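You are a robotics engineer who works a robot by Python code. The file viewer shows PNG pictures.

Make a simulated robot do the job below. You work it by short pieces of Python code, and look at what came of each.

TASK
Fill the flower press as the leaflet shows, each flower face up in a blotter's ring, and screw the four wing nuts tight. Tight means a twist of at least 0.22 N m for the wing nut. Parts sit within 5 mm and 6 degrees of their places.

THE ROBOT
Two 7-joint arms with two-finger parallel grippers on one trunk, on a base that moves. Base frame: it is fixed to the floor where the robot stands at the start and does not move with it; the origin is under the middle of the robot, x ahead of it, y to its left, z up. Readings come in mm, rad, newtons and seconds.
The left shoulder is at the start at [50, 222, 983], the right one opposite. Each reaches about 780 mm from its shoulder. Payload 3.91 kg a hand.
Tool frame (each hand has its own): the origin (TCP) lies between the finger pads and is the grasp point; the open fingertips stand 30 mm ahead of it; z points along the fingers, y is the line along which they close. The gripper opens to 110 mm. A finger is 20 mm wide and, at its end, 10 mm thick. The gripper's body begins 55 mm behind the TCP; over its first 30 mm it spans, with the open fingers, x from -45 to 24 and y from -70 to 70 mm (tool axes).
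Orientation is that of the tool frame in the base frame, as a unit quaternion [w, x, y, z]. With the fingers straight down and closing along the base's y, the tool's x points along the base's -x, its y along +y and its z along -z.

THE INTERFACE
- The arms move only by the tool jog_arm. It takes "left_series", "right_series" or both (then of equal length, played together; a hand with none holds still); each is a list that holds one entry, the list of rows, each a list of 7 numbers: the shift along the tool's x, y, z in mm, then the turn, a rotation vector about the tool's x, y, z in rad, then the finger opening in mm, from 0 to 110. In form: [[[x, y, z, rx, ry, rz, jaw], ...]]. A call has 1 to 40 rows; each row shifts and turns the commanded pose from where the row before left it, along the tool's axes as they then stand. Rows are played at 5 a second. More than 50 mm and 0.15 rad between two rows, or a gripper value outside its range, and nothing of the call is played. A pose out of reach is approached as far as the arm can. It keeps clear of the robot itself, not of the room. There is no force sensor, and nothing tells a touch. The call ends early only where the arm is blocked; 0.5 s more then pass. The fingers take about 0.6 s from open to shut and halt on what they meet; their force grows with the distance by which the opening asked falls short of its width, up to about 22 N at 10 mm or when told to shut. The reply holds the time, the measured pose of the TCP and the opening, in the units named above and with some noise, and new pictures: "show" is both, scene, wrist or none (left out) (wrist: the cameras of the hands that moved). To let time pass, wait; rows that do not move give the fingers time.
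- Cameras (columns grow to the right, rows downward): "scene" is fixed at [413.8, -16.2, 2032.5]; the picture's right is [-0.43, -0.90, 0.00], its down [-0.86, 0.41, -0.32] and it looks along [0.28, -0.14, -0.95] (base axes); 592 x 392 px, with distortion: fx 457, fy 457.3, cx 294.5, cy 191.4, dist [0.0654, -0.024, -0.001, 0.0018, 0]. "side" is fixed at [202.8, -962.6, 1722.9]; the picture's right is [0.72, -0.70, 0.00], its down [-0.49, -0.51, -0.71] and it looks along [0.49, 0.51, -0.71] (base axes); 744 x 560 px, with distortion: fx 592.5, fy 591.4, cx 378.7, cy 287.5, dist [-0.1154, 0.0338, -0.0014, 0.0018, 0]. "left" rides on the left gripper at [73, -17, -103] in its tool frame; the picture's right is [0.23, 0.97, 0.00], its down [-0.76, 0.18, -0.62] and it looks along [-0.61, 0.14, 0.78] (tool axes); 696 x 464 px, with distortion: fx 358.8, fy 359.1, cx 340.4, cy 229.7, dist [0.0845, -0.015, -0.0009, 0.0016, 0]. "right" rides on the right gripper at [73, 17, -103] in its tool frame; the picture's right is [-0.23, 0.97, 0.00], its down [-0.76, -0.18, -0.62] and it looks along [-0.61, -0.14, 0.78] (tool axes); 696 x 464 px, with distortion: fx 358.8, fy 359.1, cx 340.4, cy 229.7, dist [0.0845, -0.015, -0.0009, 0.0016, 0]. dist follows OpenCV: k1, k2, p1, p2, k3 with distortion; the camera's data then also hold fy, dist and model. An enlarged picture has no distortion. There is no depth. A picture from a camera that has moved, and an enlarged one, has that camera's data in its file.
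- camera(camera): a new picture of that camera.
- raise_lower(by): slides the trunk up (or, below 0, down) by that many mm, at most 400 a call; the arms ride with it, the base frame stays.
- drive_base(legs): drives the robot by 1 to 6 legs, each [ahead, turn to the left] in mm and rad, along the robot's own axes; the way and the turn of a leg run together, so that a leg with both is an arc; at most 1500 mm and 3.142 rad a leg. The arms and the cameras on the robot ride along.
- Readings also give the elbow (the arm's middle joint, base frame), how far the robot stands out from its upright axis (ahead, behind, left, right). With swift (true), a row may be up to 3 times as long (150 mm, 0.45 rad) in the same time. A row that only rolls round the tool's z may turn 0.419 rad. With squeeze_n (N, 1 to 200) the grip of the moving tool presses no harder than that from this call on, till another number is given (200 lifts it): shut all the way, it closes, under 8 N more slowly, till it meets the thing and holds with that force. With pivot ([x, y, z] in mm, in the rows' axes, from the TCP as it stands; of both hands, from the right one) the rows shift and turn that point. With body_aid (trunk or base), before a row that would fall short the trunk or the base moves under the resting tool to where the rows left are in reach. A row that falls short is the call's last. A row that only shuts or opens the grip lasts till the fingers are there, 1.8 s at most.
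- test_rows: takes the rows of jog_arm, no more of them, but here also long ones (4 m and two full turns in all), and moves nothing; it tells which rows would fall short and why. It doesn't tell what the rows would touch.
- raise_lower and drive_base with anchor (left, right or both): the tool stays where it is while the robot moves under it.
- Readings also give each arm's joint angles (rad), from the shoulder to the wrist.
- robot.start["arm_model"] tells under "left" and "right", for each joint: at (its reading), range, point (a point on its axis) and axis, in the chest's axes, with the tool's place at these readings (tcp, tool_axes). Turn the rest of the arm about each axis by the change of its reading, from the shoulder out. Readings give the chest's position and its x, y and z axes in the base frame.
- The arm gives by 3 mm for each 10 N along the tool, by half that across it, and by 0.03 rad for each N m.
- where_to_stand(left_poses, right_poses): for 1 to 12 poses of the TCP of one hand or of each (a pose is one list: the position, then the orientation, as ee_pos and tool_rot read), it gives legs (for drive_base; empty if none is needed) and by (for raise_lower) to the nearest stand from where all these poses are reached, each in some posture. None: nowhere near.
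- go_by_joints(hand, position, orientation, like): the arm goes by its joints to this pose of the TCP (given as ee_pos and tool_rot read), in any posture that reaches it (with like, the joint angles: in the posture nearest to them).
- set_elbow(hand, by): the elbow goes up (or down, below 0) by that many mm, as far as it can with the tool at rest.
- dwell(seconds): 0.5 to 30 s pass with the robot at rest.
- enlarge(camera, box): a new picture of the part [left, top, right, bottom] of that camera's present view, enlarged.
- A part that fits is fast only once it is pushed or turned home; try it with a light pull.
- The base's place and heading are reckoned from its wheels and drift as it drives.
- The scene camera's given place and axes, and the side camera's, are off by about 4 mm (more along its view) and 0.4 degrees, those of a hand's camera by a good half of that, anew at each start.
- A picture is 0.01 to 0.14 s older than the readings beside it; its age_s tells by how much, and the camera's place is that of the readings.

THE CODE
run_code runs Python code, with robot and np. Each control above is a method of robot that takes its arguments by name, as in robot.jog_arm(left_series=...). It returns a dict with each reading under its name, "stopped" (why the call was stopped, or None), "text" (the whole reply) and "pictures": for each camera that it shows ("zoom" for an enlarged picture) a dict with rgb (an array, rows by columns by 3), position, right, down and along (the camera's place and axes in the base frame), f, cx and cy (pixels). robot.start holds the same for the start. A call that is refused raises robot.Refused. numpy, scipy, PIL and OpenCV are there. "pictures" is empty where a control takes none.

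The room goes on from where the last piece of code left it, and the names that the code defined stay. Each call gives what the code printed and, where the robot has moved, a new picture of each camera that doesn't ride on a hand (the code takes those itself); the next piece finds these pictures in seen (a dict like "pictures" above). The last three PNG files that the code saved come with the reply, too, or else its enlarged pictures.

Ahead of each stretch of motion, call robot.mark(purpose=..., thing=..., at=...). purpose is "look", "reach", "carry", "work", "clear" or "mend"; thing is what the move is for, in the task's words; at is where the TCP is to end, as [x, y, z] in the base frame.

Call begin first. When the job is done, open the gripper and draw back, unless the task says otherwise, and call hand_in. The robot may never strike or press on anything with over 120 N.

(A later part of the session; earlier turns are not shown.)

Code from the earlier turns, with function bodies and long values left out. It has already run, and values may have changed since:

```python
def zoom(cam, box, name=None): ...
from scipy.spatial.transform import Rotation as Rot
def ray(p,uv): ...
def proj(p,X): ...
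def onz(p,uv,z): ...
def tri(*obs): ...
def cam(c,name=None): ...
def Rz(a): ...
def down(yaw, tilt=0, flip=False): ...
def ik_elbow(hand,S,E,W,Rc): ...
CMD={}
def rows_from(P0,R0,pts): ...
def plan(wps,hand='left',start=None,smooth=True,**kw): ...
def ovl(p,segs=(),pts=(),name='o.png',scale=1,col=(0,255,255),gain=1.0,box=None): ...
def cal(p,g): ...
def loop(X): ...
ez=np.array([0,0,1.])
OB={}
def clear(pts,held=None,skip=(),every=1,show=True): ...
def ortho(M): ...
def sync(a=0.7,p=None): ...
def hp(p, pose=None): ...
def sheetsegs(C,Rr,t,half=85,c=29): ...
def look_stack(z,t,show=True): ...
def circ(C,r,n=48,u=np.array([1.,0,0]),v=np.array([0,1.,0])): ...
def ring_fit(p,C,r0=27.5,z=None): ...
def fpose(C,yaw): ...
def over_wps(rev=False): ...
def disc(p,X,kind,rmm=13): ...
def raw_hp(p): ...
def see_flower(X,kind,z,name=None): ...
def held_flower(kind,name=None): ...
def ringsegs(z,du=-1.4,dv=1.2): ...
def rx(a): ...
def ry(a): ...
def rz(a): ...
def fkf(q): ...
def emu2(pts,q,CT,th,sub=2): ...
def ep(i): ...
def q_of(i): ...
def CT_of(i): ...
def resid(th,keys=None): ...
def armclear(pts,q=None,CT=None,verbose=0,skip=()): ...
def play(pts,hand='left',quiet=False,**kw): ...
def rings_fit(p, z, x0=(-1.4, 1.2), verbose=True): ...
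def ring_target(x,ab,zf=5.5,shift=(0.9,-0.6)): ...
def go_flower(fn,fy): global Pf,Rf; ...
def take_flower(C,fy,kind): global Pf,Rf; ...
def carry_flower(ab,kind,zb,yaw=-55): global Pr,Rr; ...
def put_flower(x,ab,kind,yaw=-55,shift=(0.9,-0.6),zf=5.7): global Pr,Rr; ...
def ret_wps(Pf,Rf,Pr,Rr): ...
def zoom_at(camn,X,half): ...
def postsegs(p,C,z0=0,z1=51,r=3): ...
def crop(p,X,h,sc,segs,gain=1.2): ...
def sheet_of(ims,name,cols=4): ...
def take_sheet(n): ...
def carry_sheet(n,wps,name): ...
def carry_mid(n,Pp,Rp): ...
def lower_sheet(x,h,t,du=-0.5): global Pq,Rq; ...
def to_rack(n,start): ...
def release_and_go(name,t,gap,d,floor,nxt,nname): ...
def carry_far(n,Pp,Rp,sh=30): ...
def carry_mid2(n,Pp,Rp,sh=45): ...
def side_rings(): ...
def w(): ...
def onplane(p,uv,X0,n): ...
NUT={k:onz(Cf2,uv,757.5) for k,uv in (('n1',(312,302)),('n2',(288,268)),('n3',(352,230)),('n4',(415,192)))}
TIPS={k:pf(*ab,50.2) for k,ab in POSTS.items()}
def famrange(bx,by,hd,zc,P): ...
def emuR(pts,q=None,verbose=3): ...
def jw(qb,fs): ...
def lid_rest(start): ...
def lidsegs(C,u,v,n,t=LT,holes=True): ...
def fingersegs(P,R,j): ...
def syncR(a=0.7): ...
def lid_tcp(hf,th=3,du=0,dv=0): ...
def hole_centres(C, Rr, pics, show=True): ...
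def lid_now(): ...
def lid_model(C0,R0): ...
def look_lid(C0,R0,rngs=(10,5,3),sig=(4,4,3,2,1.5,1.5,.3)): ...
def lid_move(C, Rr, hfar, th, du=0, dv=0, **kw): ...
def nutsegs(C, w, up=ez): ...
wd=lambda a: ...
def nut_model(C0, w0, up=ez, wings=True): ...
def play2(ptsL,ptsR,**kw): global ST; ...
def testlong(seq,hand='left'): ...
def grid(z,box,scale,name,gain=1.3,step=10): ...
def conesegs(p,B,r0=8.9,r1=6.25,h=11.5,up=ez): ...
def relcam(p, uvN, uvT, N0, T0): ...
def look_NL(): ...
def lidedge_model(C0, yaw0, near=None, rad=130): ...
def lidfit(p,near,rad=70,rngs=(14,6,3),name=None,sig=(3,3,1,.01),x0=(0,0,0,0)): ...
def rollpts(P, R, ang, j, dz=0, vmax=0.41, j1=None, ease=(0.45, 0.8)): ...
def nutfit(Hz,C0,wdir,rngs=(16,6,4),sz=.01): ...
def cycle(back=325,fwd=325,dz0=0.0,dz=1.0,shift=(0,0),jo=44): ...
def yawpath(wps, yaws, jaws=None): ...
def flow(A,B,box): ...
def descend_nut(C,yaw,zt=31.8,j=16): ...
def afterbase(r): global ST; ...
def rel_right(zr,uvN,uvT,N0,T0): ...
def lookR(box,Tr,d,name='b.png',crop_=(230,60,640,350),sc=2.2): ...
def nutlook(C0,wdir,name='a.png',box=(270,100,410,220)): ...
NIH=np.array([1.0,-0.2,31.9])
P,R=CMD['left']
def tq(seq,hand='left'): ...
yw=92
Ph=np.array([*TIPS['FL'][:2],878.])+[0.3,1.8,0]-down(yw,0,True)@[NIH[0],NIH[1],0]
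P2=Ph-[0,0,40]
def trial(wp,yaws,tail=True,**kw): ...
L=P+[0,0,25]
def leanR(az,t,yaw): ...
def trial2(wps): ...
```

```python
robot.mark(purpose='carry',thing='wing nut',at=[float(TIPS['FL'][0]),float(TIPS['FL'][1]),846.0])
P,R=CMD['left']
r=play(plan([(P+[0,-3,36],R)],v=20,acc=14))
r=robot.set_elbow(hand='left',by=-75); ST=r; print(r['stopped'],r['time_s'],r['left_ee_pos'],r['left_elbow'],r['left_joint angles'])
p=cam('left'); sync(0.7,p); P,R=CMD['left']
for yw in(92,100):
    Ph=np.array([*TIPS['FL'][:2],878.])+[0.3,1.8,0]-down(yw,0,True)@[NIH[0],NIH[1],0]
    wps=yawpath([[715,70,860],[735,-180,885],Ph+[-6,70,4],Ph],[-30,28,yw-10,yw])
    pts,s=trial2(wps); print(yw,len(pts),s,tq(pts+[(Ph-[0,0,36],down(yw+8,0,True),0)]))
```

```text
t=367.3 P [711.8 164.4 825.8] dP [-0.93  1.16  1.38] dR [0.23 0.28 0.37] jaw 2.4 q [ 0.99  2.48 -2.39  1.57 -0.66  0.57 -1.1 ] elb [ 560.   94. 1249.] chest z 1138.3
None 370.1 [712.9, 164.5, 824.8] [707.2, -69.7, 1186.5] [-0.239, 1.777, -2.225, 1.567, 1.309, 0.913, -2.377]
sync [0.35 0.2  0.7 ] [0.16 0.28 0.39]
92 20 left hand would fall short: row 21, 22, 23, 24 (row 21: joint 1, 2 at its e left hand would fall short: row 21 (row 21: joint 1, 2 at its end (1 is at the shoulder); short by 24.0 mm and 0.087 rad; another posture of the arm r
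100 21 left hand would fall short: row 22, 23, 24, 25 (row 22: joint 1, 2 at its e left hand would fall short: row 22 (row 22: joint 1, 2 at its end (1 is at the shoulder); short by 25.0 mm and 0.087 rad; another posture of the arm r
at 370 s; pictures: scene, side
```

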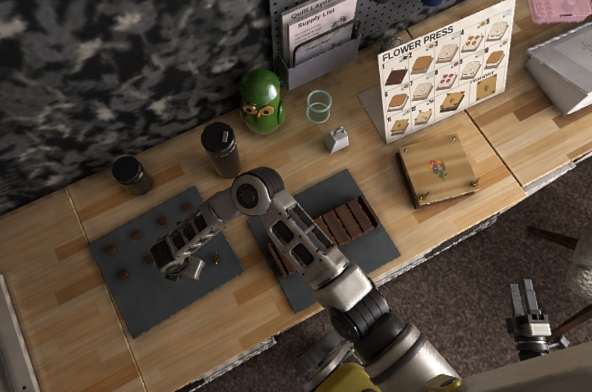

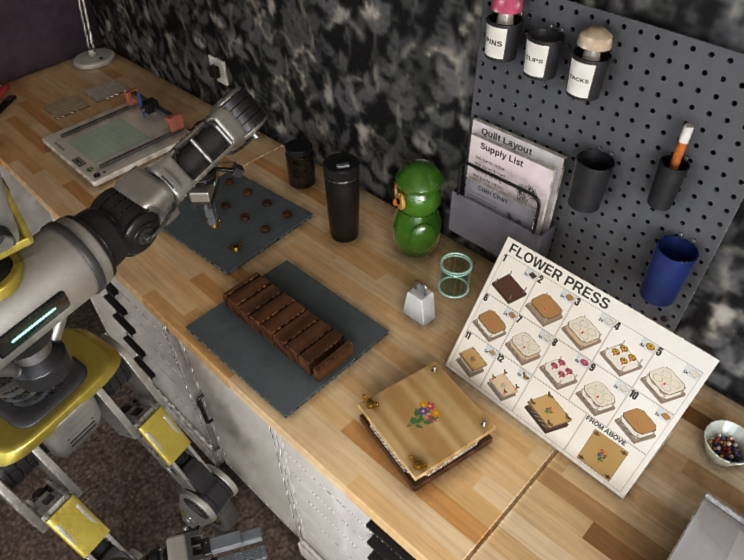

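```python
CT=(np.array(ST['chest position']),ortho(np.array(ST['chest axes']).T)); q0=np.array(ST['left_joint angles']); hd=np.degrees(ST['robot x, y, heading'][2]); print(hd)
def fkb(q):
    p,r,pp,ax=fkf(q); return CT[1]@p+CT[0],CT[1]@r,CT[1]@pp[3]+CT[0]
def allsols(P,R,n=36):
    c,Rb=CT; Pc=Rb.T@(np.array(P)-c); Rc=Rb.T@R
    S=np.array([50,222.2,0.]); W=Pc-190*Rc[:,2]; d=W-S; D=np.linalg.norm(d); u=d/D
    l1=np.hypot(297.65,20); l2=np.hypot(288,20); a=(l1*l1-l2*l2+D*D)/(2*D); h=np.sqrt(l1*l1-a*a)
    e1=np.array([0,0,1.])-u*u[2]; e1/=np.linalg.norm(e1); e2=np.cross(e1,u); out=[]
    for psi in np.arange(-180,180,360/n):
        E=S+u*a+h*(e1*np.cos(np.radians(psi))+e2*np.sin(np.radians(psi)))
        for s in ik_elbow('left',S,E,W,Rc) or []: out.append((psi,np.array(s),Rb@E+c))
    return out
for o in allsols(Ph-[0,0,36],down(92,0,True),24): print(o[0],o[1],o[2].round())
```

```text
-75.11476694165093
-180.0 [ 0.82  0.36  0.32  1.   -0.   -1.88 -0.7 ] [ 583. -326.  964.]
-165.0 [ 0.87  0.24  0.53  1.   -0.27 -1.86 -0.83] [ 560. -348.  968.]
-150.0 [0.95 0.14 0.75 1.   2.61 1.81 2.19] [ 540. -370.  980.]
-150.0 [ 0.95  0.14  0.75  1.   -0.53 -1.81 -0.95] [ 540. -370.  980.]
-135.0 [1.04 0.06 0.97 1.   2.36 1.73 2.08] [ 524. -390.  999.]
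-135.0 [ 1.04  0.06  0.97  1.   -0.78 -1.73 -1.06] [ 524. -390.  999.]
-120.0 [1.15 0.   1.2  1.   2.13 1.63 2.  ] [ 513. -407. 1024.]
-120.0 [ 1.15  0.    1.2   1.   -1.02 -1.63 -1.14] [ 513. -407. 1024.]
-105.0 [ 1.27 -0.03  1.43  1.    1.9   1.52  1.95] [ 507. -420. 1053.]
-105.0 [ 1.27 -0.03  1.43  1.   -1.24 -1.52 -1.19] [ 507. -420. 1053.]
-90.0 [ 1.39 -0.03  1.66  1.    1.67  1.39  1.92] [ 509. -427. 1085.]
-90.0 [ 1.39 -0.03  1.66  1.   -1.47 -1.39 -1.22] [ 509. -427. 1085.]
-75.0 [ 1.51 -0.    1.9   1.    1.44  1.27  1.92] [ 516. -429. 1116.]
-75.0 [ 1.51 -0.    1.9   1.   -1.7  -1.27 -1.22] [ 516. -429. 1116.]
-60.0 [1.63 0.05 2.12 1.   1.2  1.14 1.96] [ 529. -425. 1145.]
-60.0 [ 1.63  0.05  2.12  1.   -1.94 -1.14 -1.18] [ 529. -425. 1145.]
-45.0 [1.72 0.12 2.35 1.   0.94 1.03 2.03] [ 547. -416. 1170.]
-45.0 [ 1.72  0.12  2.35  1.   -2.2  -1.03 -1.11] [ 547. -416. 1170.]
-30.0 [1.8  0.22 2.56 1.   0.65 0.94 2.13] [ 569. -402. 1189.]
-30.0 [ 1.8   0.22  2.56  1.   -2.49 -0.94 -1.01] [ 569. -402. 1189.]
45.0 [ 1.79  0.8  -2.52  1.   -0.94  1.03  2.86] [ 677. -299. 1170.]
45.0 [ 1.79  0.8  -2.52  1.    2.2  -1.03 -0.28] [ 677. -299. 1170.]
60.0 [ 1.66  0.89 -2.19  1.   -1.2   1.14  2.93] [ 688. -282. 1145.]
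60.0 [ 1.66  0.89 -2.19  1.    1.94 -1.14 -0.22] [ 688. -282. 1145.]
75.0 [ 1.47  0.94 -1.82  1.   -1.44  1.27  2.96] [ 693. -270. 1116.]
75.0 [ 1.47  0.94 -1.82  1.    1.7  -1.27 -0.18] [ 693. -270. 1116.]
90.0 [ 1.26  0.95 -1.41  1.   -1.67  1.39  2.96] [ 692. -262. 1085.]
90.0 [ 1.26  0.95 -1.41  1.    1.47 -1.39 -0.18] [ 692. -262. 1085.]
105.0 [ 1.07  0.91 -1.03  1.   -1.9   1.52  2.93] [ 684. -260. 1053.]
105.0 [ 1.07  0.91 -1.03  1.    1.24 -1.52 -0.21] [ 684. -260. 1053.]
120.0 [ 0.92  0.83 -0.69  1.   -2.13  1.63  2.88] [ 671. -264. 1024.]
120.0 [ 0.92  0.83 -0.69  1.    1.02 -1.63 -0.26] [ 671. -264. 1024.]
135.0 [ 0.83  0.72 -0.39  1.   -2.36  1.73  2.8 ] [ 653. -273.  999.]
135.0 [ 0.83  0.72 -0.39  1.    0.78 -1.73 -0.34] [ 653. -273.  999.]
150.0 [ 0.79  0.6  -0.14  1.   -2.61  1.81  2.7 ] [ 631. -287.  980.]
150.0 [ 0.79  0.6  -0.14  1.    0.53 -1.81 -0.45] [ 631. -287.  980.]
165.0 [ 0.79  0.48  0.1   1.    0.27 -1.86 -0.57] [ 608. -306.  968.]
at 370 s; pictures: none, as the robot has not moved
```

```python
def simj(qa,qb,n=30,j=3):
    pts=[];Es=[]
    for f in np.linspace(0,1,n):
        Pq,Rq,E=fkb(qa+(qb-qa)*f); pts.append((Pq,Rq,j)); Es.append(E)
    X=np.array([p[0] for p in pts]); d=X[-1]-X[0]; t=np.clip((X-X[0])@d/(d@d),0,1); dev=np.linalg.norm(X-X[0]-t[:,None]*d,axis=1).max()
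    tilt=max(np.degrees(np.arccos(-p[1][2,2])) for p in pts)
    b=clear(pts,show=False); m=min((v[0],k[1]) for k,v in b.items() if k[1]!='table')
    return pts,f"dev {dev:.0f} zmin {X[:,2].min():.0f} zmax {X[:,2].max():.0f} xmax {X[:,0].max():.0f} tilt {tilt:.0f} clr {m} elbow zmin {min(e[2] for e in Es):.0f}"
for yw in(80,-100,-45):
    print('yaw',yw)
    for o in allsols(Ph,down(yw,0,True),12):
        print(' ',o[0],o[1],simj(q0,o[1])[1])
```

```text
yaw 80
code153:6: RuntimeWarning: invalid value encountered in arccos
  tilt=max(np.degrees(np.arccos(-p[1][2,2])) for p in pts)
  -180.0 [ 0.86  0.37  0.3   1.05 -0.   -1.97 -0.91] dev 269 zmin 587 zmax 878 xmax 837 tilt 37 clr (-0.2, 'leaflet') elbow zmin 959
  -150.0 [0.99 0.15 0.72 1.05 2.59 1.9  1.96] dev 201 zmin 697 zmax 1010 xmax 917 tilt 121 clr (28.8, 'bell') elbow zmin 955
  -150.0 [ 0.99  0.15  0.72  1.05 -0.55 -1.9  -1.18] dev 264 zmin 595 zmax 917 xmax 886 tilt 56 clr (4.8, 'leaflet') elbow zmin 955
  -120.0 [ 1.2  -0.01  1.17  1.05  2.09  1.71  1.77] dev 296 zmin 695 zmax 1123 xmax 942 tilt 134 clr (50.8, 'bell') elbow zmin 965
  -120.0 [ 1.2  -0.01  1.17  1.05 -1.05 -1.71 -1.37] dev 249 zmin 615 zmax 1034 xmax 952 tilt 79 clr (18.2, 'leaflet') elbow zmin 965
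  -90.0 [ 1.45 -0.05  1.63  1.05  1.64  1.45  1.69] dev 406 zmin 697 zmax 1238 xmax 975 tilt 148 clr (34.1, 'bell') elbow zmin 987
  -90.0 [ 1.45 -0.05  1.63  1.05 -1.5  -1.45 -1.45] dev 374 zmin 639 zmax 1176 xmax 1023 tilt 101 clr (55.5, 'leaflet') elbow zmin 987
  -60.0 [1.7  0.03 2.09 1.05 1.18 1.19 1.74] dev 506 zmin 703 zmax 1341 xmax 994 tilt 161 clr (14.2, 'bell') elbow zmin 1014
  -60.0 [ 1.7   0.03  2.09  1.05 -1.97 -1.19 -1.4 ] dev 502 zmin 662 zmax 1304 xmax 1073 tilt 121 clr (29.5, 'bell') elbow zmin 1014
  -30.0 [1.89 0.2  2.53 1.05 0.64 0.98 1.92] dev 582 zmin 709 zmax 1421 xmax 983 tilt 173 clr (0.0, 'bell') elbow zmin 1043
  -30.0 [ 1.89  0.2   2.53  1.05 -2.5  -0.98 -1.22] dev 595 zmin 679 zmax 1400 xmax 1085 tilt 137 clr (0.0, 'bell') elbow zmin 1043
  60.0 [ 1.78  0.91 -2.26  1.05 -1.18  1.19  2.73] dev 215 zmin 681 zmax 878 xmax 771 tilt 55 clr (28.2, 'bell') elbow zmin 1068
  60.0 [ 1.78  0.91 -2.26  1.05  1.97 -1.19 -0.41] dev 253 zmin 599 zmax 878 xmax 792 tilt 5 clr (16.5, 'bell') elbow zmin 1068
  90.0 [ 1.36  0.98 -1.46  1.05 -1.64  1.45  2.77] dev 197 zmin 707 zmax 878 xmax 771 tilt 61 clr (27.8, 'bell') elbow zmin 1060
  90.0 [ 1.36  0.98 -1.46  1.05  1.5  -1.45 -0.37] dev 246 zmin 611 zmax 878 xmax 809 tilt 8 clr (7.6, 'bell') elbow zmin 1060
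  120.0 [ 0.98  0.86 -0.7   1.05 -2.09  1.71  2.69] dev 207 zmin 719 zmax 878 xmax 771 tilt 68 clr (39.9, 'bell') elbow zmin 1025
  120.0 [ 0.98  0.86 -0.7   1.05  1.05 -1.71 -0.45] dev 251 zmin 604 zmax 878 xmax 809 tilt 13 clr (3.4, 'bell') elbow zmin 1025
  150.0 [ 0.84  0.62 -0.15  1.05 -2.59  1.9   2.51] dev 231 zmin 720 zmax 878 xmax 771 tilt 74 clr (67.1, 'bell') elbow zmin 984
  150.0 [ 0.84  0.62 -0.15  1.05  0.55 -1.9  -0.64] dev 262 zmin 591 zmax 878 xmax 811 tilt 22 clr (4.3, 'bell') elbow zmin 984
yaw -100
  -180.0 [ 0.86  0.37  0.3   1.05 -0.   -1.97  2.23] dev 269 zmin 587 zmax 878 xmax 837 tilt 37 clr (-1.6, 'leaflet') elbow zmin 959
  -150.0 [ 0.99  0.15  0.72  1.05  2.59  1.9  -1.18] dev 201 zmin 697 zmax 1010 xmax 917 tilt 121 clr (18.7, 'bell') elbow zmin 955
  -150.0 [ 0.99  0.15  0.72  1.05 -0.55 -1.9   1.96] dev 264 zmin 595 zmax 917 xmax 886 tilt 56 clr (4.0, 'leaflet') elbow zmin 955
  -120.0 [ 1.2  -0.01  1.17  1.05  2.09  1.71 -1.37] dev 296 zmin 695 zmax 1123 xmax 942 tilt 134 clr (20.1, 'bell') elbow zmin 965
  -120.0 [ 1.2  -0.01  1.17  1.05 -1.05 -1.71  1.77] dev 249 zmin 615 zmax 1034 xmax 952 tilt 79 clr (14.2, 'leaflet') elbow zmin 965
  -90.0 [ 1.45 -0.05  1.63  1.05  1.64  1.45 -1.45] dev 406 zmin 697 zmax 1238 xmax 975 tilt 148 clr (20.5, 'bell') elbow zmin 987
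  -90.0 [ 1.45 -0.05  1.63  1.05 -1.5  -1.45  1.69] dev 374 zmin 639 zmax 1176 xmax 1023 tilt 101 clr (37.0, 'bell') elbow zmin 987
  -60.0 [ 1.7   0.03  2.09  1.05  1.18  1.19 -1.4 ] dev 506 zmin 703 zmax 1341 xmax 994 tilt 161 clr (16.1, 'bell') elbow zmin 1014
  -60.0 [ 1.7   0.03  2.09  1.05 -1.97 -1.19  1.74] dev 502 zmin 662 zmax 1304 xmax 1073 tilt 121 clr (21.3, 'bell') elbow zmin 1014
  -30.0 [ 1.89  0.2   2.53  1.05  0.64  0.98 -1.22] dev 582 zmin 709 zmax 1421 xmax 983 tilt 173 clr (0.0, 'bell') elbow zmin 1043
  -30.0 [ 1.89  0.2   2.53  1.05 -2.5  -0.98  1.92] dev 595 zmin 679 zmax 1400 xmax 1085 tilt 137 clr (0.0, 'bell') elbow zmin 1043
  60.0 [ 1.78  0.91 -2.26  1.05 -1.18  1.19 -0.41] dev 215 zmin 681 zmax 878 xmax 771 tilt 55 clr (28.5, 'bell') elbow zmin 1068
  60.0 [ 1.78  0.91 -2.26  1.05  1.97 -1.19  2.73] dev 253 zmin 599 zmax 878 xmax 792 tilt 5 clr (1.7, 'bell') elbow zmin 1068
  90.0 [ 1.36  0.98 -1.46  1.05 -1.64  1.45 -0.37] dev 197 zmin 707 zmax 878 xmax 771 tilt 61 clr (26.2, 'bell') elbow zmin 1060
  90.0 [ 1.36  0.98 -1.46  1.05  1.5  -1.45  2.77] dev 246 zmin 611 zmax 878 xmax 809 tilt 8 clr (2.4, 'bell') elbow zmin 1060
  120.0 [ 0.98  0.86 -0.7   1.05 -2.09  1.71 -0.45] dev 207 zmin 719 zmax 878 xmax 771 tilt 68 clr (39.8, 'bell') elbow zmin 1025
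  120.0 [ 0.98  0.86 -0.7   1.05  1.05 -1.71  2.69] dev 251 zmin 604 zmax 878 xmax 809 tilt 13 clr (3.5, 'bell') elbow zmin 1025
  150.0 [ 0.84  0.62 -0.15  1.05 -2.59  1.9  -0.64] dev 231 zmin 720 zmax 878 xmax 771 tilt 74 clr (70.0, 'bell') elbow zmin 984
  150.0 [ 0.84  0.62 -0.15  1.05  0.55 -1.9   2.51] dev 262 zmin 591 zmax 878 xmax 811 tilt 22 clr (31.2, 'bell') elbow zmin 984
yaw -45
  -150.0 [ 0.99  0.15  0.72  1.05  2.59  1.9  -0.22] dev 201 zmin 697 zmax 1010 xmax 917 tilt 121 clr (23.6, 'bell') elbow zmin 955
  -150.0 [ 0.99  0.15  0.72  1.05 -0.55 -1.9   2.92] dev 264 zmin 595 zmax 917 xmax 886 tilt 56 clr (4.5, 'leaflet') elbow zmin 955
  -120.0 [ 1.2  -0.01  1.17  1.05  2.09  1.71 -0.41] dev 296 zmin 695 zmax 1123 xmax 942 tilt 134 clr (27.4, 'bell') elbow zmin 965
  -120.0 [ 1.2  -0.01  1.17  1.05 -1.05 -1.71  2.73] dev 249 zmin 615 zmax 1034 xmax 952 tilt 79 clr (18.2, 'leaflet') elbow zmin 965
  -90.0 [ 1.45 -0.05  1.63  1.05  1.64  1.45 -0.49] dev 406 zmin 697 zmax 1238 xmax 975 tilt 148 clr (23.2, 'bell') elbow zmin 987
  -90.0 [ 1.45 -0.05  1.63  1.05 -1.5  -1.45  2.65] dev 374 zmin 639 zmax 1176 xmax 1023 tilt 101 clr (45.4, 'bell') elbow zmin 987
  -60.0 [ 1.7   0.03  2.09  1.05  1.18  1.19 -0.44] dev 506 zmin 703 zmax 1341 xmax 994 tilt 161 clr (12.1, 'bell') elbow zmin 1014
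  -60.0 [ 1.7   0.03  2.09  1.05 -1.97 -1.19  2.7 ] dev 502 zmin 662 zmax 1304 xmax 1073 tilt 121 clr (20.6, 'bell') elbow zmin 1014
  -30.0 [ 1.89  0.2   2.53  1.05  0.64  0.98 -0.26] dev 582 zmin 709 zmax 1421 xmax 983 tilt 173 clr (0.0, 'bell') elbow zmin 1043
  -30.0 [ 1.89  0.2   2.53  1.05 -2.5  -0.98  2.88] dev 595 zmin 679 zmax 1400 xmax 1085 tilt 137 clr (0.0, 'bell') elbow zmin 1043
  60.0 [ 1.78  0.91 -2.26  1.05 -1.18  1.19  0.55] dev 215 zmin 681 zmax 878 xmax 771 tilt 55 clr (28.6, 'bell') elbow zmin 1068
  60.0 [ 1.78  0.91 -2.26  1.05  1.97 -1.19 -2.6 ] dev 253 zmin 599 zmax 878 xmax 792 tilt 5 clr (0.0, 'bell') elbow zmin 1068
  90.0 [ 1.36  0.98 -1.46  1.05 -1.64  1.45  0.59] dev 197 zmin 707 zmax 878 xmax 771 tilt 61 clr (27.9, 'bell') elbow zmin 1060
  90.0 [ 1.36  0.98 -1.46  1.05  1.5  -1.45 -2.55] dev 246 zmin 611 zmax 878 xmax 809 tilt 8 clr (0.0, 'bell') elbow zmin 1060
  120.0 [ 0.98  0.86 -0.7   1.05 -2.09  1.71  0.51] dev 207 zmin 719 zmax 878 xmax 771 tilt 68 clr (39.5, 'bell') elbow zmin 1025
  120.0 [ 0.98  0.86 -0.7   1.05  1.05 -1.71 -2.63] dev 251 zmin 604 zmax 878 xmax 809 tilt 13 clr (0.0, 'bell') elbow zmin 1025
  150.0 [ 0.84  0.62 -0.15  1.05 -2.59  1.9   0.32] dev 231 zmin 720 zmax 878 xmax 771 tilt 74 clr (68.5, 'bell') elbow zmin 984
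  150.0 [ 0.84  0.62 -0.15  1.05  0.55 -1.9  -2.82] dev 262 zmin 591 zmax 878 xmax 811 tilt 22 clr (29.6, 'bell') elbow zmin 984
at 370 s; pictures: none, as the robot has not moved
```

```python
CT0=CT
def hi(P,hd,zc,bx=195.,by=-155.5):
    global CT
    CT=(np.array([bx,by,zc]),Rz(hd))
    try:
        with np.errstate(all='ignore'):
            s=[]
            for yw in(0,120):
                try: s+=allsols(P,down(yw,0,True),36)
                except Exception: pass
    finally: CT=CT0
    a=sorted(set(int(o[0]) for o in s if o[1][1]>np.pi/2 and abs(o[0])<=130)); b=sorted(set(int(o[0]) for o in s if o[1][1]<np.pi/2 and 0<=o[0]<=130))
    return f"hi{(a[0],a[-1]) if a else None} lo{(b[0],b[-1]) if b else None}"
for hd,zc in((-75,1139),(-75,1100),(-75,1060),(-85,1139),(-85,1080),(-95,1139),(-95,1080),(-95,1030),(-105,1139),(-105,1080)):
    print(hd,zc,[k+' '+hi([*TIPS[k][:2],836],hd,zc) for k in('FL','FR','NR','NL')],hi([*NUT['n4'][:2],789],hd,zc))
```

```text
-75 1139 ['FL hiNone lo(50, 130)', 'FR hiNone loNone', 'NR hiNone lo(40, 130)', 'NL hi(30, 40) lo(50, 130)'] hi(-50, 40) lo(110, 130)
-75 1100 ['FL hi(20, 20) lo(50, 130)', 'FR hiNone loNone', 'NR hiNone lo(40, 130)', 'NL hi(40, 50) lo(60, 130)'] hi(-60, 30) lo(110, 130)
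-75 1060 ['FL hi(20, 40) lo(50, 130)', 'FR hiNone loNone', 'NR hiNone lo(40, 130)', 'NL hi(40, 60) lo(60, 120)'] hi(-60, 20) lo(120, 130)
-85 1139 ['FL hi(0, 40) lo(60, 130)', 'FR hiNone loNone', 'NR hiNone lo(50, 130)', 'NL hi(20, 60) lo(70, 130)'] hi(-60, 20) lo(110, 130)
-85 1080 ['FL hi(0, 60) lo(70, 130)', 'FR hiNone loNone', 'NR hi(40, 40) lo(50, 130)', 'NL hi(20, 70) lo(70, 120)'] hi(-70, 10) lo(110, 130)
-95 1139 ['FL hi(-20, 70) lo(70, 130)', 'FR hiNone lo(40, 130)', 'NR hi(20, 40) lo(60, 130)', 'NL hi(10, 80) lo(80, 130)'] hi(-130, -60) lo(110, 130)
-95 1080 ['FL hi(-20, 80) lo(0, 130)', 'FR hiNone lo(50, 130)', 'NR hi(20, 60) lo(60, 130)', 'NL hi(10, 90) lo(90, 120)'] hi(-130, -70) lo(120, 130)
-95 1030 ['FL hi(-10, 90) lo(0, 130)', 'FR hi(0, 30) lo(50, 130)', 'NR hi(20, 70) lo(70, 130)', 'NL hi(20, 100) lo(0, 120)'] hi(-130, -80) lo(120, 130)
-105 1139 ['FL hi(-30, 130) lo(0, 130)', 'FR hiNone lo(50, 130)', 'NR hi(0, 60) lo(70, 130)', 'NL hi(-10, 130) lo(0, 130)'] hi(-130, -50) lo(110, 130)
-105 1080 ['FL hi(-40, 130) lo(0, 130)', 'FR hi(-20, 60) lo(60, 130)', 'NR hi(10, 70) lo(80, 130)', 'NL hi(0, 120) lo(0, 120)'] hi(-130, -60) lo(120, 130)
at 370 s; pictures: none, as the robot has not moved
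```

```python
P,R=CMD['left']; yw=85
Ph=np.array([*TIPS['FL'][:2],878.])+[0.3,1.8,0]-down(yw,0,True)@[NIH[0],NIH[1],0]
def trial3(wps):
    pts=plan(wps,v=46,w=0.145,acc=13); Pe,Re,_=pts[-1]; P2=np.array([Pe[0],Pe[1],838.]); yw=np.degrees(np.arctan2(Re[1,0],Re[0,0]))
    if len(pts)>33: return pts,'long'
    r=robot.test_rows(left_series=[rows_from(*CMD['left'],pts+[(P2,Re,0)]+[(P2,down(yw-a,0,True),0) for a in np.linspace(0,320,7)[1:]])])['text']
    return pts,r.replace('left hand would fall short:','').replace('(1 is at the shoulder)','')[:95]
for x1,z1 in((640,830),(715,830),(790,830),(640,900),(790,900)):
    for az,t in((0,0),(0,25),(90,25),(180,25),(270,25)):
        wps=[(np.array([(x1+712)/2,60,(z1+826)/2]),leanR(az,t*.6,-28)),(np.array([x1,-150,z1]),leanR(az,t,20)),(Ph+[(x1-771)*.15,70,0],leanR(az,t*.2,76)),(Ph,down(yw,0,True))]
        pts,s=trial3(wps); print(x1,z1,az,t,len(pts),s)
```

```text
640 830 0 0 20  row 24, 25, 26, 27 (row 24: joint 7 at its end ; short by 0.0 mm and 0.087 rad; another postur
640 830 0 25 21  row 22, 23, 24, 25, 26, 27, 28 (row 22: joint 1, 2 at its end ; short by 29.0 mm and 0.0 rad; 
640 830 90 25 21  row 25, 26, 27, 28 (row 25: joint 7 at its end ; short by 0.0 mm and 0.07 rad; another posture
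640 830 180 25 21  row 9, 10, 11, 12, 13, 14, 15, 16, 17, 18, 19, 20, 21, 22, 23, 24, 25, 26, 27, 28 (row 9: join
640 830 270 25 21  row 25, 26, 27, 28 (row 25: joint 7 at its end ; short by 0.0 mm and 0.087 rad; another postur
715 830 0 0 20  row 21, 22, 23, 24, 25, 26, 27 (row 21: joint 1, 2 at its end ; short by 27.0 mm and 0.0 rad; 
715 830 0 25 20  row 21, 22, 23, 24, 25, 26, 27 (row 21: joint 1, 2 at its end ; short by 28.0 mm and 0.0 rad; 
715 830 90 25 20  row 21, 22, 23, 24, 25, 26, 27 (row 21: joint 1, 2 at its end ; short by 26.0 mm and 0.0 rad; 
715 830 180 25 20  row 24, 25, 26, 27 (row 24: joint 7 at its end ; short by 2.0 mm and 0.07 rad; another posture
715 830 270 25 20  row 21, 22, 23, 24, 25, 26, 27 (row 21: joint 1, 2 at its end ; short by 27.0 mm and 0.0 rad; 
790 830 0 0 20  row 21, 22, 23, 24, 25, 26, 27 (row 21: joint 1, 2 at its end ; short by 28.0 mm and 0.0 rad; 
790 830 0 25 20  row 21, 22, 23, 24, 25, 26, 27 (row 21: joint 1, 2 at its end ; short by 27.0 mm and 0.0 rad; 
790 830 90 25 20  row 21, 22, 23, 24, 25, 26, 27 (row 21: joint 1, 2 at its end ; short by 27.0 mm and 0.0 rad; 
790 830 180 25 20  row 24, 25, 26, 27 (row 24: joint 7 at its end ; short by 1.0 mm and 0.07 rad; another posture
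790 830 270 25 20  row 21, 22, 23, 24, 25, 26, 27 (row 21: joint 1, 2 at its end ; short by 27.0 mm and 0.0 rad; 
640 900 0 0 20  row 21, 22, 23, 24, 25, 26, 27 (row 21: joint 1, 2 at its end ; short by 27.0 mm and 0.0 rad; 
640 900 0 25 21  row 22, 23, 24, 25, 26, 27, 28 (row 22: joint 1, 2 at its end ; short by 29.0 mm and 0.0 rad; 
640 900 90 25 21  row 25, 26, 27, 28 (row 25: joint 7 at its end ; short by 0.0 mm and 0.087 rad; another postur
640 900 180 25 21  row 7, 8, 9, 10, 11, 12, 13, 14, 15, 16, 17, 18, 19, 20, 21, 22, 23, 24, 25, 26, 27, 28 (row 7
640 900 270 25 21  row 22, 23, 24, 25, 26, 27, 28 (row 22: joint 1, 2 at its end ; short by 29.0 mm and 0.0 rad; 
790 900 0 0 20  row 21, 22, 23, 24, 25, 26, 27 (row 21: joint 1, 2 at its end ; short by 27.0 mm and 0.0 rad; 
790 900 0 25 20  row 21, 22, 23, 24, 25, 26, 27 (row 21: joint 1, 2 at its end ; short by 27.0 mm and 0.0 rad; 
790 900 90 25 20  row 21, 22, 23, 24, 25, 26, 27 (row 21: joint 1, 2 at its end ; short by 27.0 mm and 0.0 rad; 
790 900 180 25 20  row 24, 25, 26, 27 (row 24: joint 7 at its end ; short by 0.0 mm and 0.087 rad; another postur
790 900 270 25 20  row 21, 22, 23, 24, 25, 26, 27 (row 21: joint 1, 2 at its end ; short by 27.0 mm and 0.0 rad;
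at 370 s; pictures: scene, side
```

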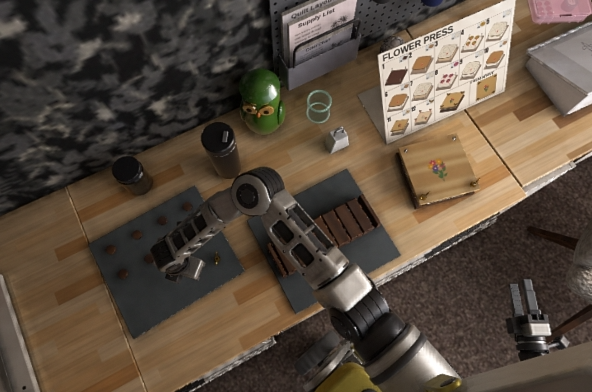

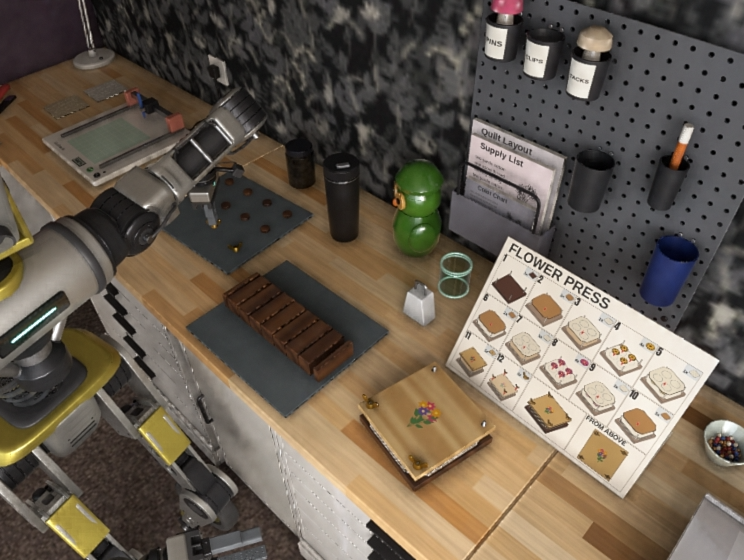

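```python
def trial4(wps,w=0.26,tot=325):
    pts=plan(wps,v=44,w=w,acc=13); Pe,Re,_=pts[-1]; P2=np.array([Pe[0],Pe[1],838.]); yw=np.degrees(np.arctan2(Re[1,0],Re[0,0]))
    if len(pts)>33: return pts,'long'
    r=robot.test_rows(left_series=[rows_from(*CMD['left'],pts+[(P2,Re,0),(P2,down(yw+6,0,True),0)]+[(P2,down(yw-a,0,True),0) for a in np.linspace(0,tot,5)[1:]])])['text']
    return pts,r.replace('left hand would fall short:','').replace('(1 is at the shoulder)','')[:95]
yw=260
Ph=np.array([*TIPS['FL'][:2],878.])+[0.3,1.8,0]-down(yw,0,True)@[NIH[0],NIH[1],0]
for x1,z1,t in((640,855,0),(625,855,0),(660,855,0),(680,855,0),(640,870,0),(715,865,20),(735,875,25),(690,865,12),(670,860,8)):
        wps=[(np.array([(x1+712)/2,55,848]),leanR(180,t*.6,5)),(np.array([x1,-150,z1]),leanR(180,t,90)),(np.array([(x1+771)/2,-360,872]),leanR(180,t*.5,185)),(Ph+[(x1-771)*.12,45,1],leanR(180,t*.1,245)),(Ph,down(yw,0,True))]
        pts,s=trial4(wps); print(x1,z1,t,len(pts),s)
```

```text
640 855 0 23 every row is in reach
625 855 0 23 every row is in reach
660 855 0 23 every row is in reach
680 855 0 23  row 15, 16, 17, 18, 19, 20, 21, 22, 23, 24, 25, 26, 27, 28, 29 (row 15: joint 2, 7 at its end 
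640 870 0 23 every row is in reach
715 865 20 24 every row is in reach
735 875 25 24 every row is in reach
690 865 12 23 every row is in reach
670 860 8 23 every row is in reach
at 370 s; pictures: scene, side
```

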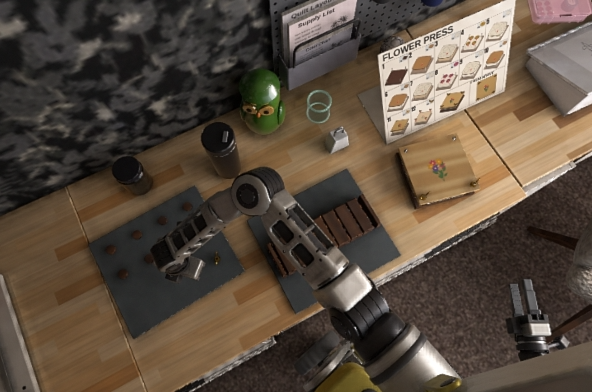

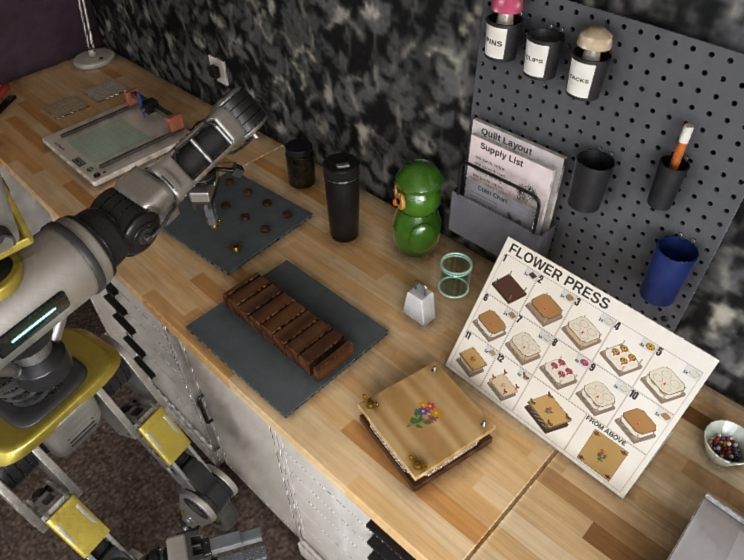

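```python
x1,z1,t=640,870,0
wps=[(np.array([(x1+712)/2,55,850]),down(5,0,True)),(np.array([x1,-150,z1]),down(90,0,True)),(np.array([(x1+771)/2,-360,876]),down(185,0,True)),(Ph+[(x1-771)*.12,45,1],down(245,0,True)),(Ph,down(yw,0,True))]
pts,s=trial4(wps); print(s); clear(pts)
assert 'every' in s
r=play(pts,swift=True)
p=cam('left'); sync(0.7,p); P,R=CMD['left']; H=hp(p)
ovl(H,sum([postsegs(H,TIPS[k]-ez*11,0,11) for k in TIPS],[]),name='a.png',gain=1.1)
z=zoom('left',[280,70,400,170]); Hz=hp(z); Hh2=Hz; grid(Hz,(150,120,450,440),2.5,'b.png',gain=1.0)
pr=cam('right'); print(proj(pr,TIPS['FL']))
u=proj(pr,TIPS['FL']+ez*8)[0]; boxFL=[int(u[0])-45,int(u[1])-30,int(u[0])+45,int(u[1])+30]
zr=zoom('right',boxFL); grid(zr,(130,90,560,370),2.2,'c.png',gain=1.3)
```

```text
every row is in reach
{}
t=375.2 P [ 772.2 -532.6  878.2] dP [ 1.14 -0.03  0.2 ] dR [-0.24  0.1   0.18] jaw 2.4 q [-1.16  2.43  0.31  1.07  2.46 -0.99  2.57] elb [ 663. -305. 1215.] chest z 1138.3
sync [ 0.1  -0.35  0.97] [-0.25  0.01  0.08]
[[382.37 181.07]]
at 375 s; pictures: scene, side, a.png, b.png, c.png
```

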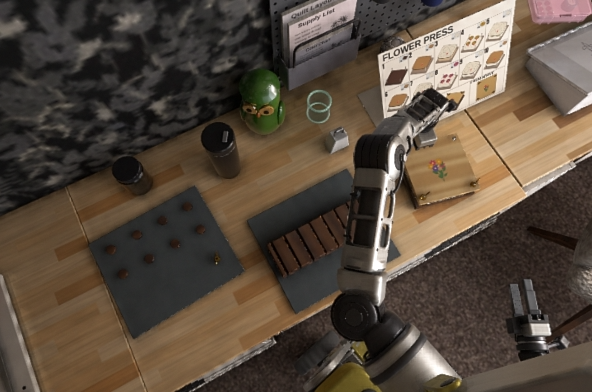

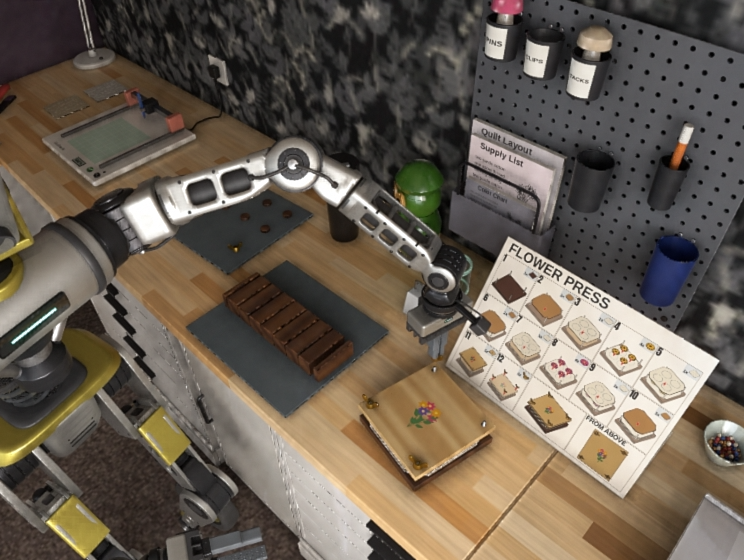

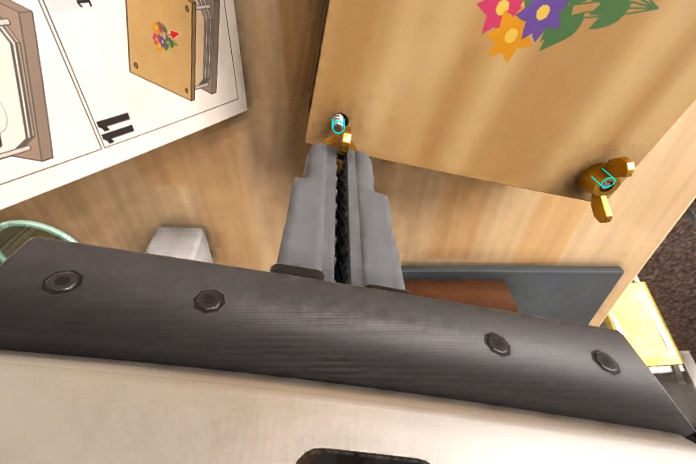

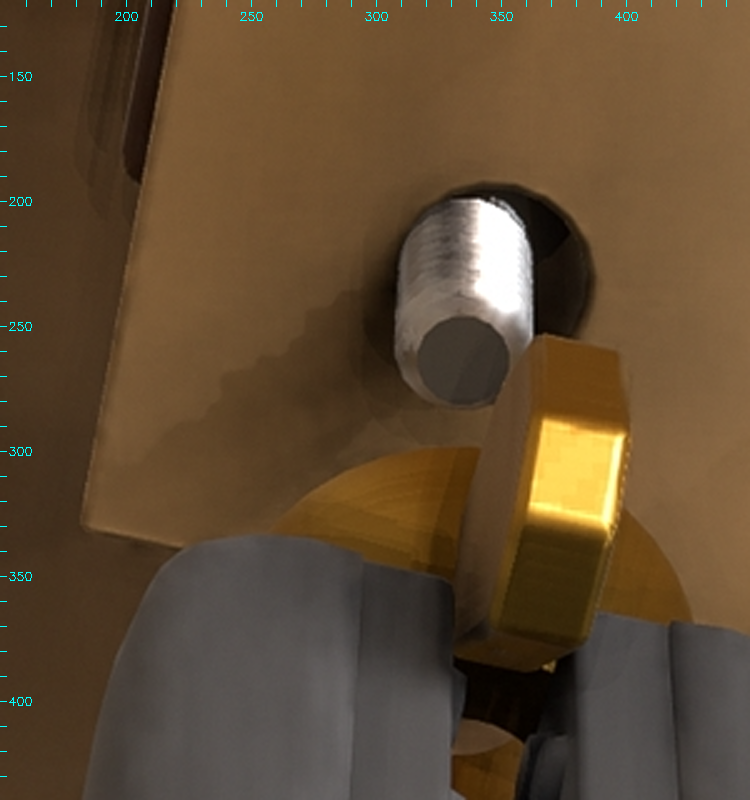

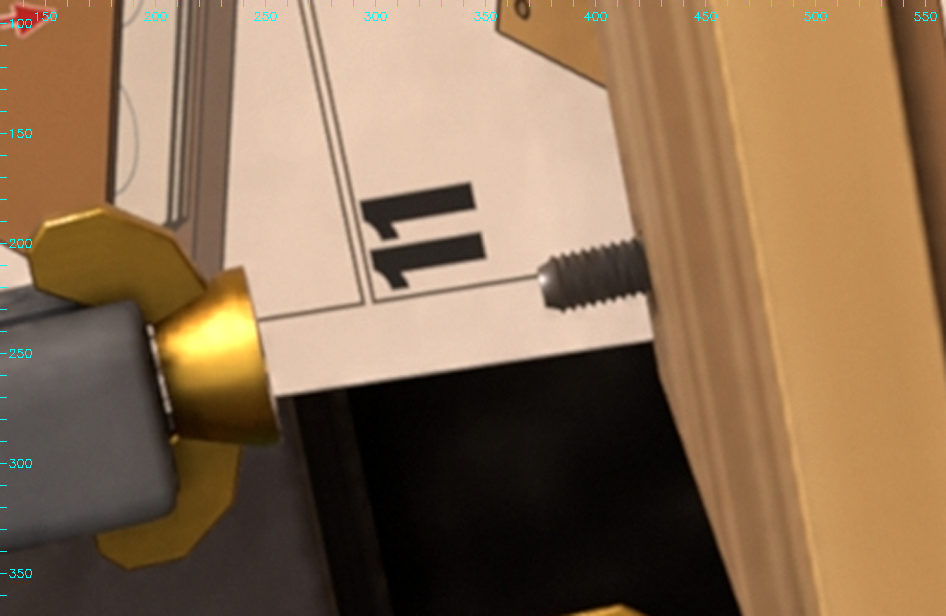

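```python
for dz in(10,20,30,40,46):
    print(dz,tq([(P-[0,0,dz],R,0)]))
P2=P-[0,0,42]
print(tq([(P2,R,0),(P2,down(266,0,True),0)]+[(P2,down(260-a,0,True),0) for a in np.linspace(0,325,5)[1:]]))
Nn=P+R@(NIH+[0,0,11.5])
uT=(150+463.5/2.5-.3,120+360/2.5-.3); uC=(150+81/2.5-.3,120+526/2.5-.3)
T=onz(Hz,uT,808.4); Nr,Tr,e=rel_right(zr,(130+260.5/2.2-.3,90+354/2.2-.3),(130+541/2.2-.3,90+286/2.2-.3),Nn,T)
zt=Nn[2]-(Nr-Tr)[2]+0.3
T=onz(Hz,uT,zt); print(T,'nut-post',Nn-T,(Nn-T)@e)
c0=onz(Hz,uC,zt-11.); t0=T.copy(); print(c0)
ovl(zr,conesegs(zr,Nr)+postsegs(zr,Tr-ez*45,0,44)+loop(circ(Tr,2,16)),name='b.png',scale=3,box=(180,160,480,320),gain=1.3)
```

```text
10 every row is in reach
20 left hand would fall short: row 1 (row 1: joint 1, 2 at its end (1 is at the shoulder); short by 7.0 mm and 0.0 rad; another posture of the arm reache
30 left hand would fall short: row 1 (row 1: joint 1, 2 at its end (1 is at the shoulder); short by 17.0 mm and 0.0 rad; another posture of the arm reach
40 left hand would fall short: row 1 (row 1: joint 1, 2 at its end (1 is at the shoulder); short by 27.0 mm and 0.0 rad; another posture of the arm reach
46 left hand would fall short: row 1 (row 1: joint 1, 2 at its end (1 is at the shoulder); short by 32.0 mm and 0.0 rad; another posture of the arm reach
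left hand would fall short: row 1, 2, 3, 4, 5, 6 (row 1: joint 1, 2 at its end (1 is at the shoulder); short by 28.0 mm and 0.0 rad; another posture o
right: lateral dir [-0.11  0.99  0.  ] nut-post lateral 0.5481123631956917 gap 28.266858055326793
[ 771.09 -534.33  807.32] nut-post [ 0.05  0.37 27.97] 0.35767052473503047
[ 788.44 -520.66  796.32]
at 375 s; pictures: scene, side, b.png
```

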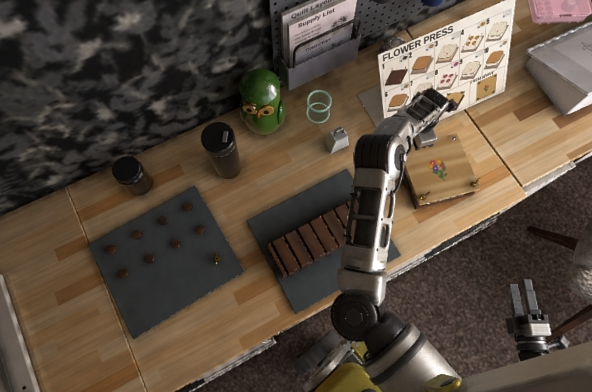

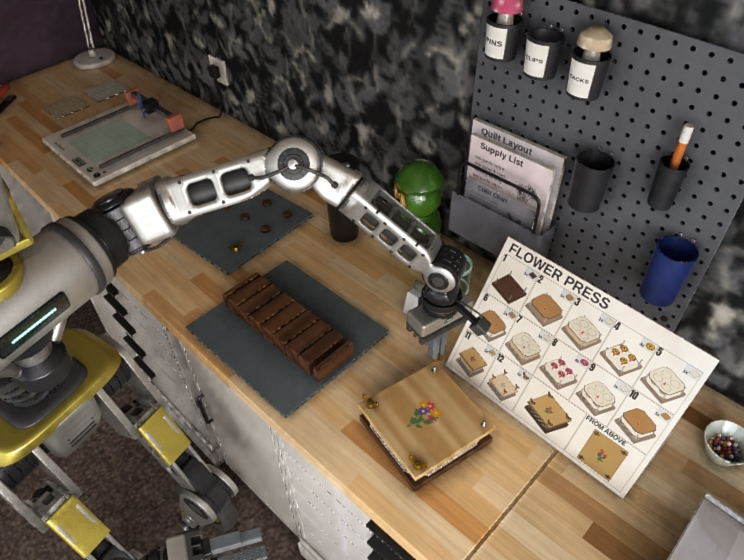

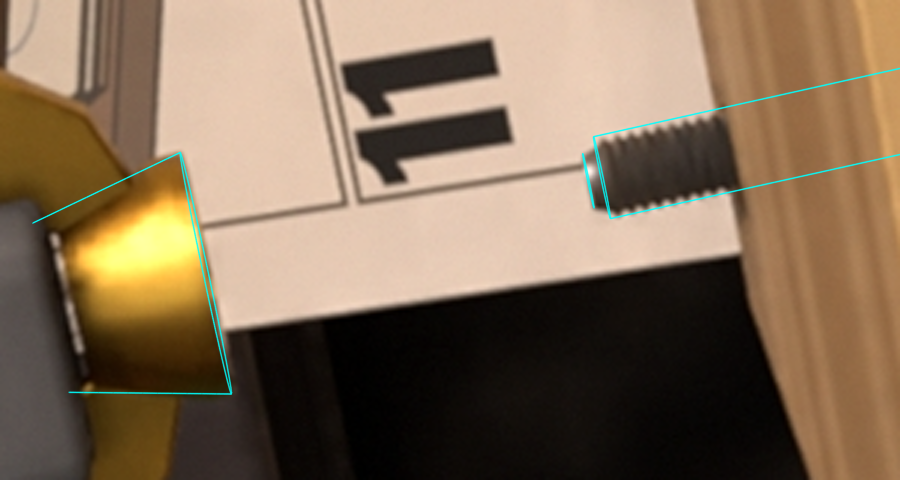

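```python
Sk=cal(zoom('side',[0,330,306,560]),'side'); Ck=cal(zoom('scene',[270,272,450,392]),'scene')
grid(Sk,(0,0,744,560),1.2,'a.png',gain=1.5,step=20); grid(Ck,(0,0,592,392),1.5,'b.png',gain=1.6,step=20)
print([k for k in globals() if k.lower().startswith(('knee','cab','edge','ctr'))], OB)
```

```text
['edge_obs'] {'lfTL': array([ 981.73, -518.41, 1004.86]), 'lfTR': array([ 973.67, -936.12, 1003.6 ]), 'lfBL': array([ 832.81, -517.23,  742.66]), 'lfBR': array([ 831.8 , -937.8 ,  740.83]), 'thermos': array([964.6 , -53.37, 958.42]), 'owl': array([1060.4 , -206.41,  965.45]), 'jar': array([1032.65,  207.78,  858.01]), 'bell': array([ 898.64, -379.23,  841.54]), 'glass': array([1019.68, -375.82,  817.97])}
at 375 s; pictures: a.png, b.png
```

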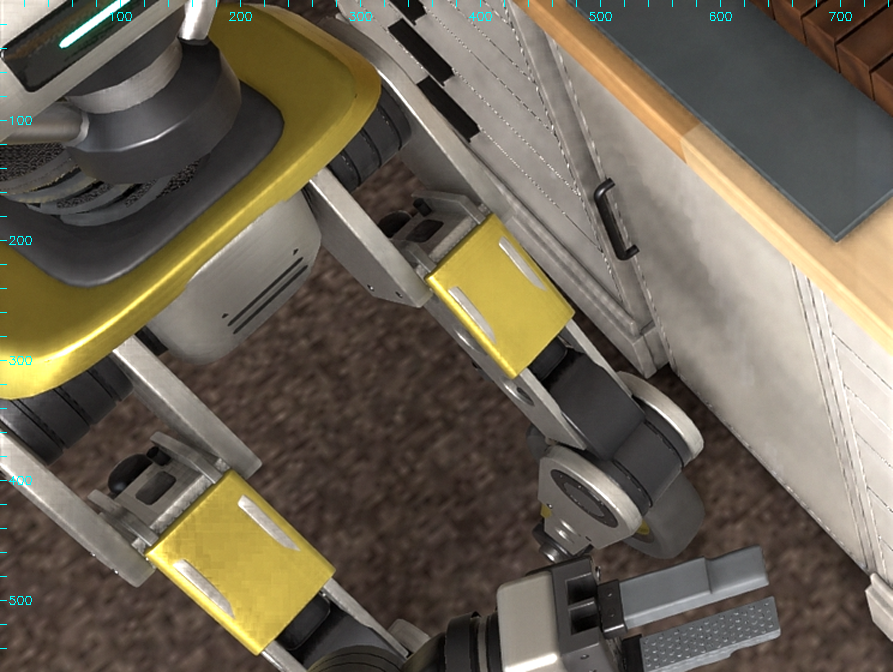

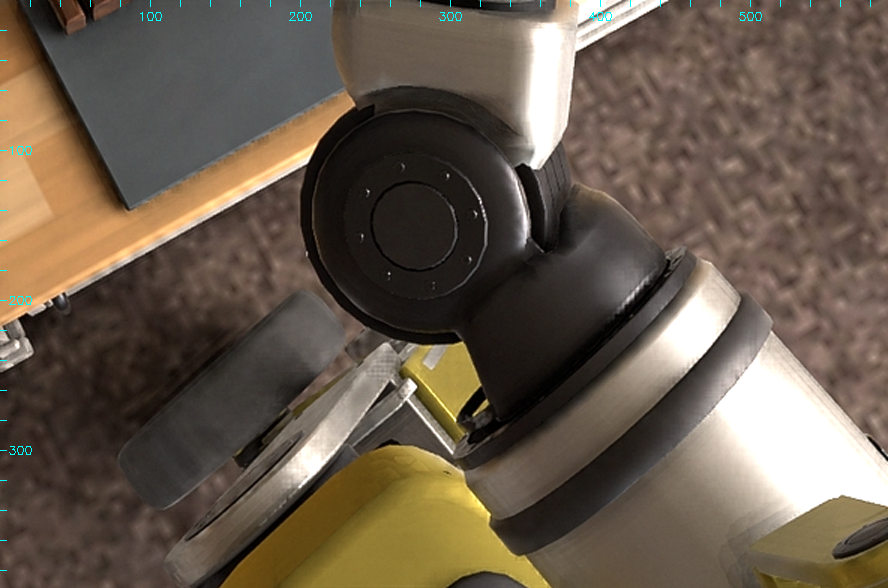

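```python
Bc=np.array([195,-155.5,0]); toB=lambda X:Rz(75.1)@(X-Bc)
for nm,uv,z in(('wheel rear outer',(79,307),127),('wheel front outer',(200,195),127),('hip plate rear',(111,368),700),('hip plate front',(258,229),560),('counter edge',(130,155),740),('counter edge',(10,210),740),('handle',(42,205),560)):
    X=onz(Ck,uv,z); print(nm,X.round(),toB(X).round())
# side: knee outer disc, assuming lateral offsets
for lat in(170,190,210,230):
    o,v=ray(Sk,(585,365)); n=Rz(-75.1)@[0,1,0]; X=o+v*(lat-(o-Bc)@n)/(v@n); print('knee',lat,X.round(),toB(X).round())
for lat in(170,190,210,230):
    o,v=ray(Sk,(315,75)); n=Rz(-75.1)@[0,1,0]; X=o+v*(lat-(o-Bc)@n)/(v@n); print('fairing corner',lat,X.round(),toB(X).round())
print('fairing tri',tri((Sk,(312,78)),(Ck,(262,297))))
print('door foot',onz(Sk,(560,305),0).round(),onz(Sk,(720,470),0).round(),onz(Sk,(540,312),0).round())
for x in (470,490,510):
    o,v=ray(Sk,(500,160)); print('handle top',(o+v*(x-o[0])/v[0]).round())
print(tri((Sk,(500,160)),(Ck,(42,205))))
print(ST['stands out'])
```

```text
wheel rear outer [361.  23. 127.] [-130.  206.  127.]
wheel front outer [ 413. -163.  127.] [ 63. 208. 127.]
hip plate rear [325.   8. 700.] [-125.  167.  700.]
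hip plate front [ 364. -164.  560.] [ 52. 161. 560.]
counter edge [467. -77. 740.] [ -6. 283. 740.]
counter edge [470.  30. 740.] [-109.  314.  740.]
handle [469.   8. 560.] [-87. 307. 560.]
knee 170 [ 405. -283.  434.] [178. 170. 434.]
knee 190 [ 416. -246.  365.] [145. 190. 365.]
knee 210 [ 427. -210.  295.] [112. 210. 295.]
knee 230 [ 438. -173.  225.] [ 79. 230. 225.]
fairing corner 170 [338. -32. 744.] [-82. 170. 744.]
fairing corner 190 [345.  18. 691.] [-129.  190.  691.]
fairing corner 210 [353.  69. 638.] [-176.  210.  638.]
fairing corner 230 [360. 119. 585.] [-223.  230.  585.]
fairing tri (array([ 326.38, -116.42,  830.09]), [3.5792612384137845, 3.57926123841376])
door foot [499.  47.   0.] [ 517. -296.    0.] [472.  57.   0.]
handle top [470. -29. 468.]
handle top [490.  41. 374.]
handle top [510. 111. 280.]
(array([477.27,   9.09, 417.92]), [3.545296293670214, 3.545296293670005])
[611.0, 293.0, 519.0, 440.0]
at 375 s; pictures: none, as the robot has not moved
```

```python
r=robot.raise_lower(by=-70,anchor='both'); afterbase(r)
p=cam('left'); sync(0.8,p); P,R=CMD['left']
P2=P-[0,0,42]
print(tq([(P2,R,0),(P2,down(266,0,True),0)]+[(P2,down(260-a,0,True),0) for a in np.linspace(0,325,5)[1:]]))
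z=zoom('left',[280,70,400,170]); Hz=hp(z); Hh2=Hz; grid(Hz,(150,120,450,440),2.5,'b.png',gain=1.0)
zr=zoom('right',boxFL); grid(zr,(130,90,560,370),2.2,'c.png',gain=1.3)
```

```text
None 376.6 [196.5, -152.4, -1.311] [194.4, -156.2, 1071.5] [770.5, -532.5, 878.1] [292.4, -583.2, 839.6] [-0.983, 2.426, 0.274, 1.105, 2.447, -1.114, 2.578] 2.4
sync [0.33 0.49 0.63] [ 0.06 -0.06 -0.03]
every row is in reach
at 377 s; pictures: scene, side, b.png, c.png
```

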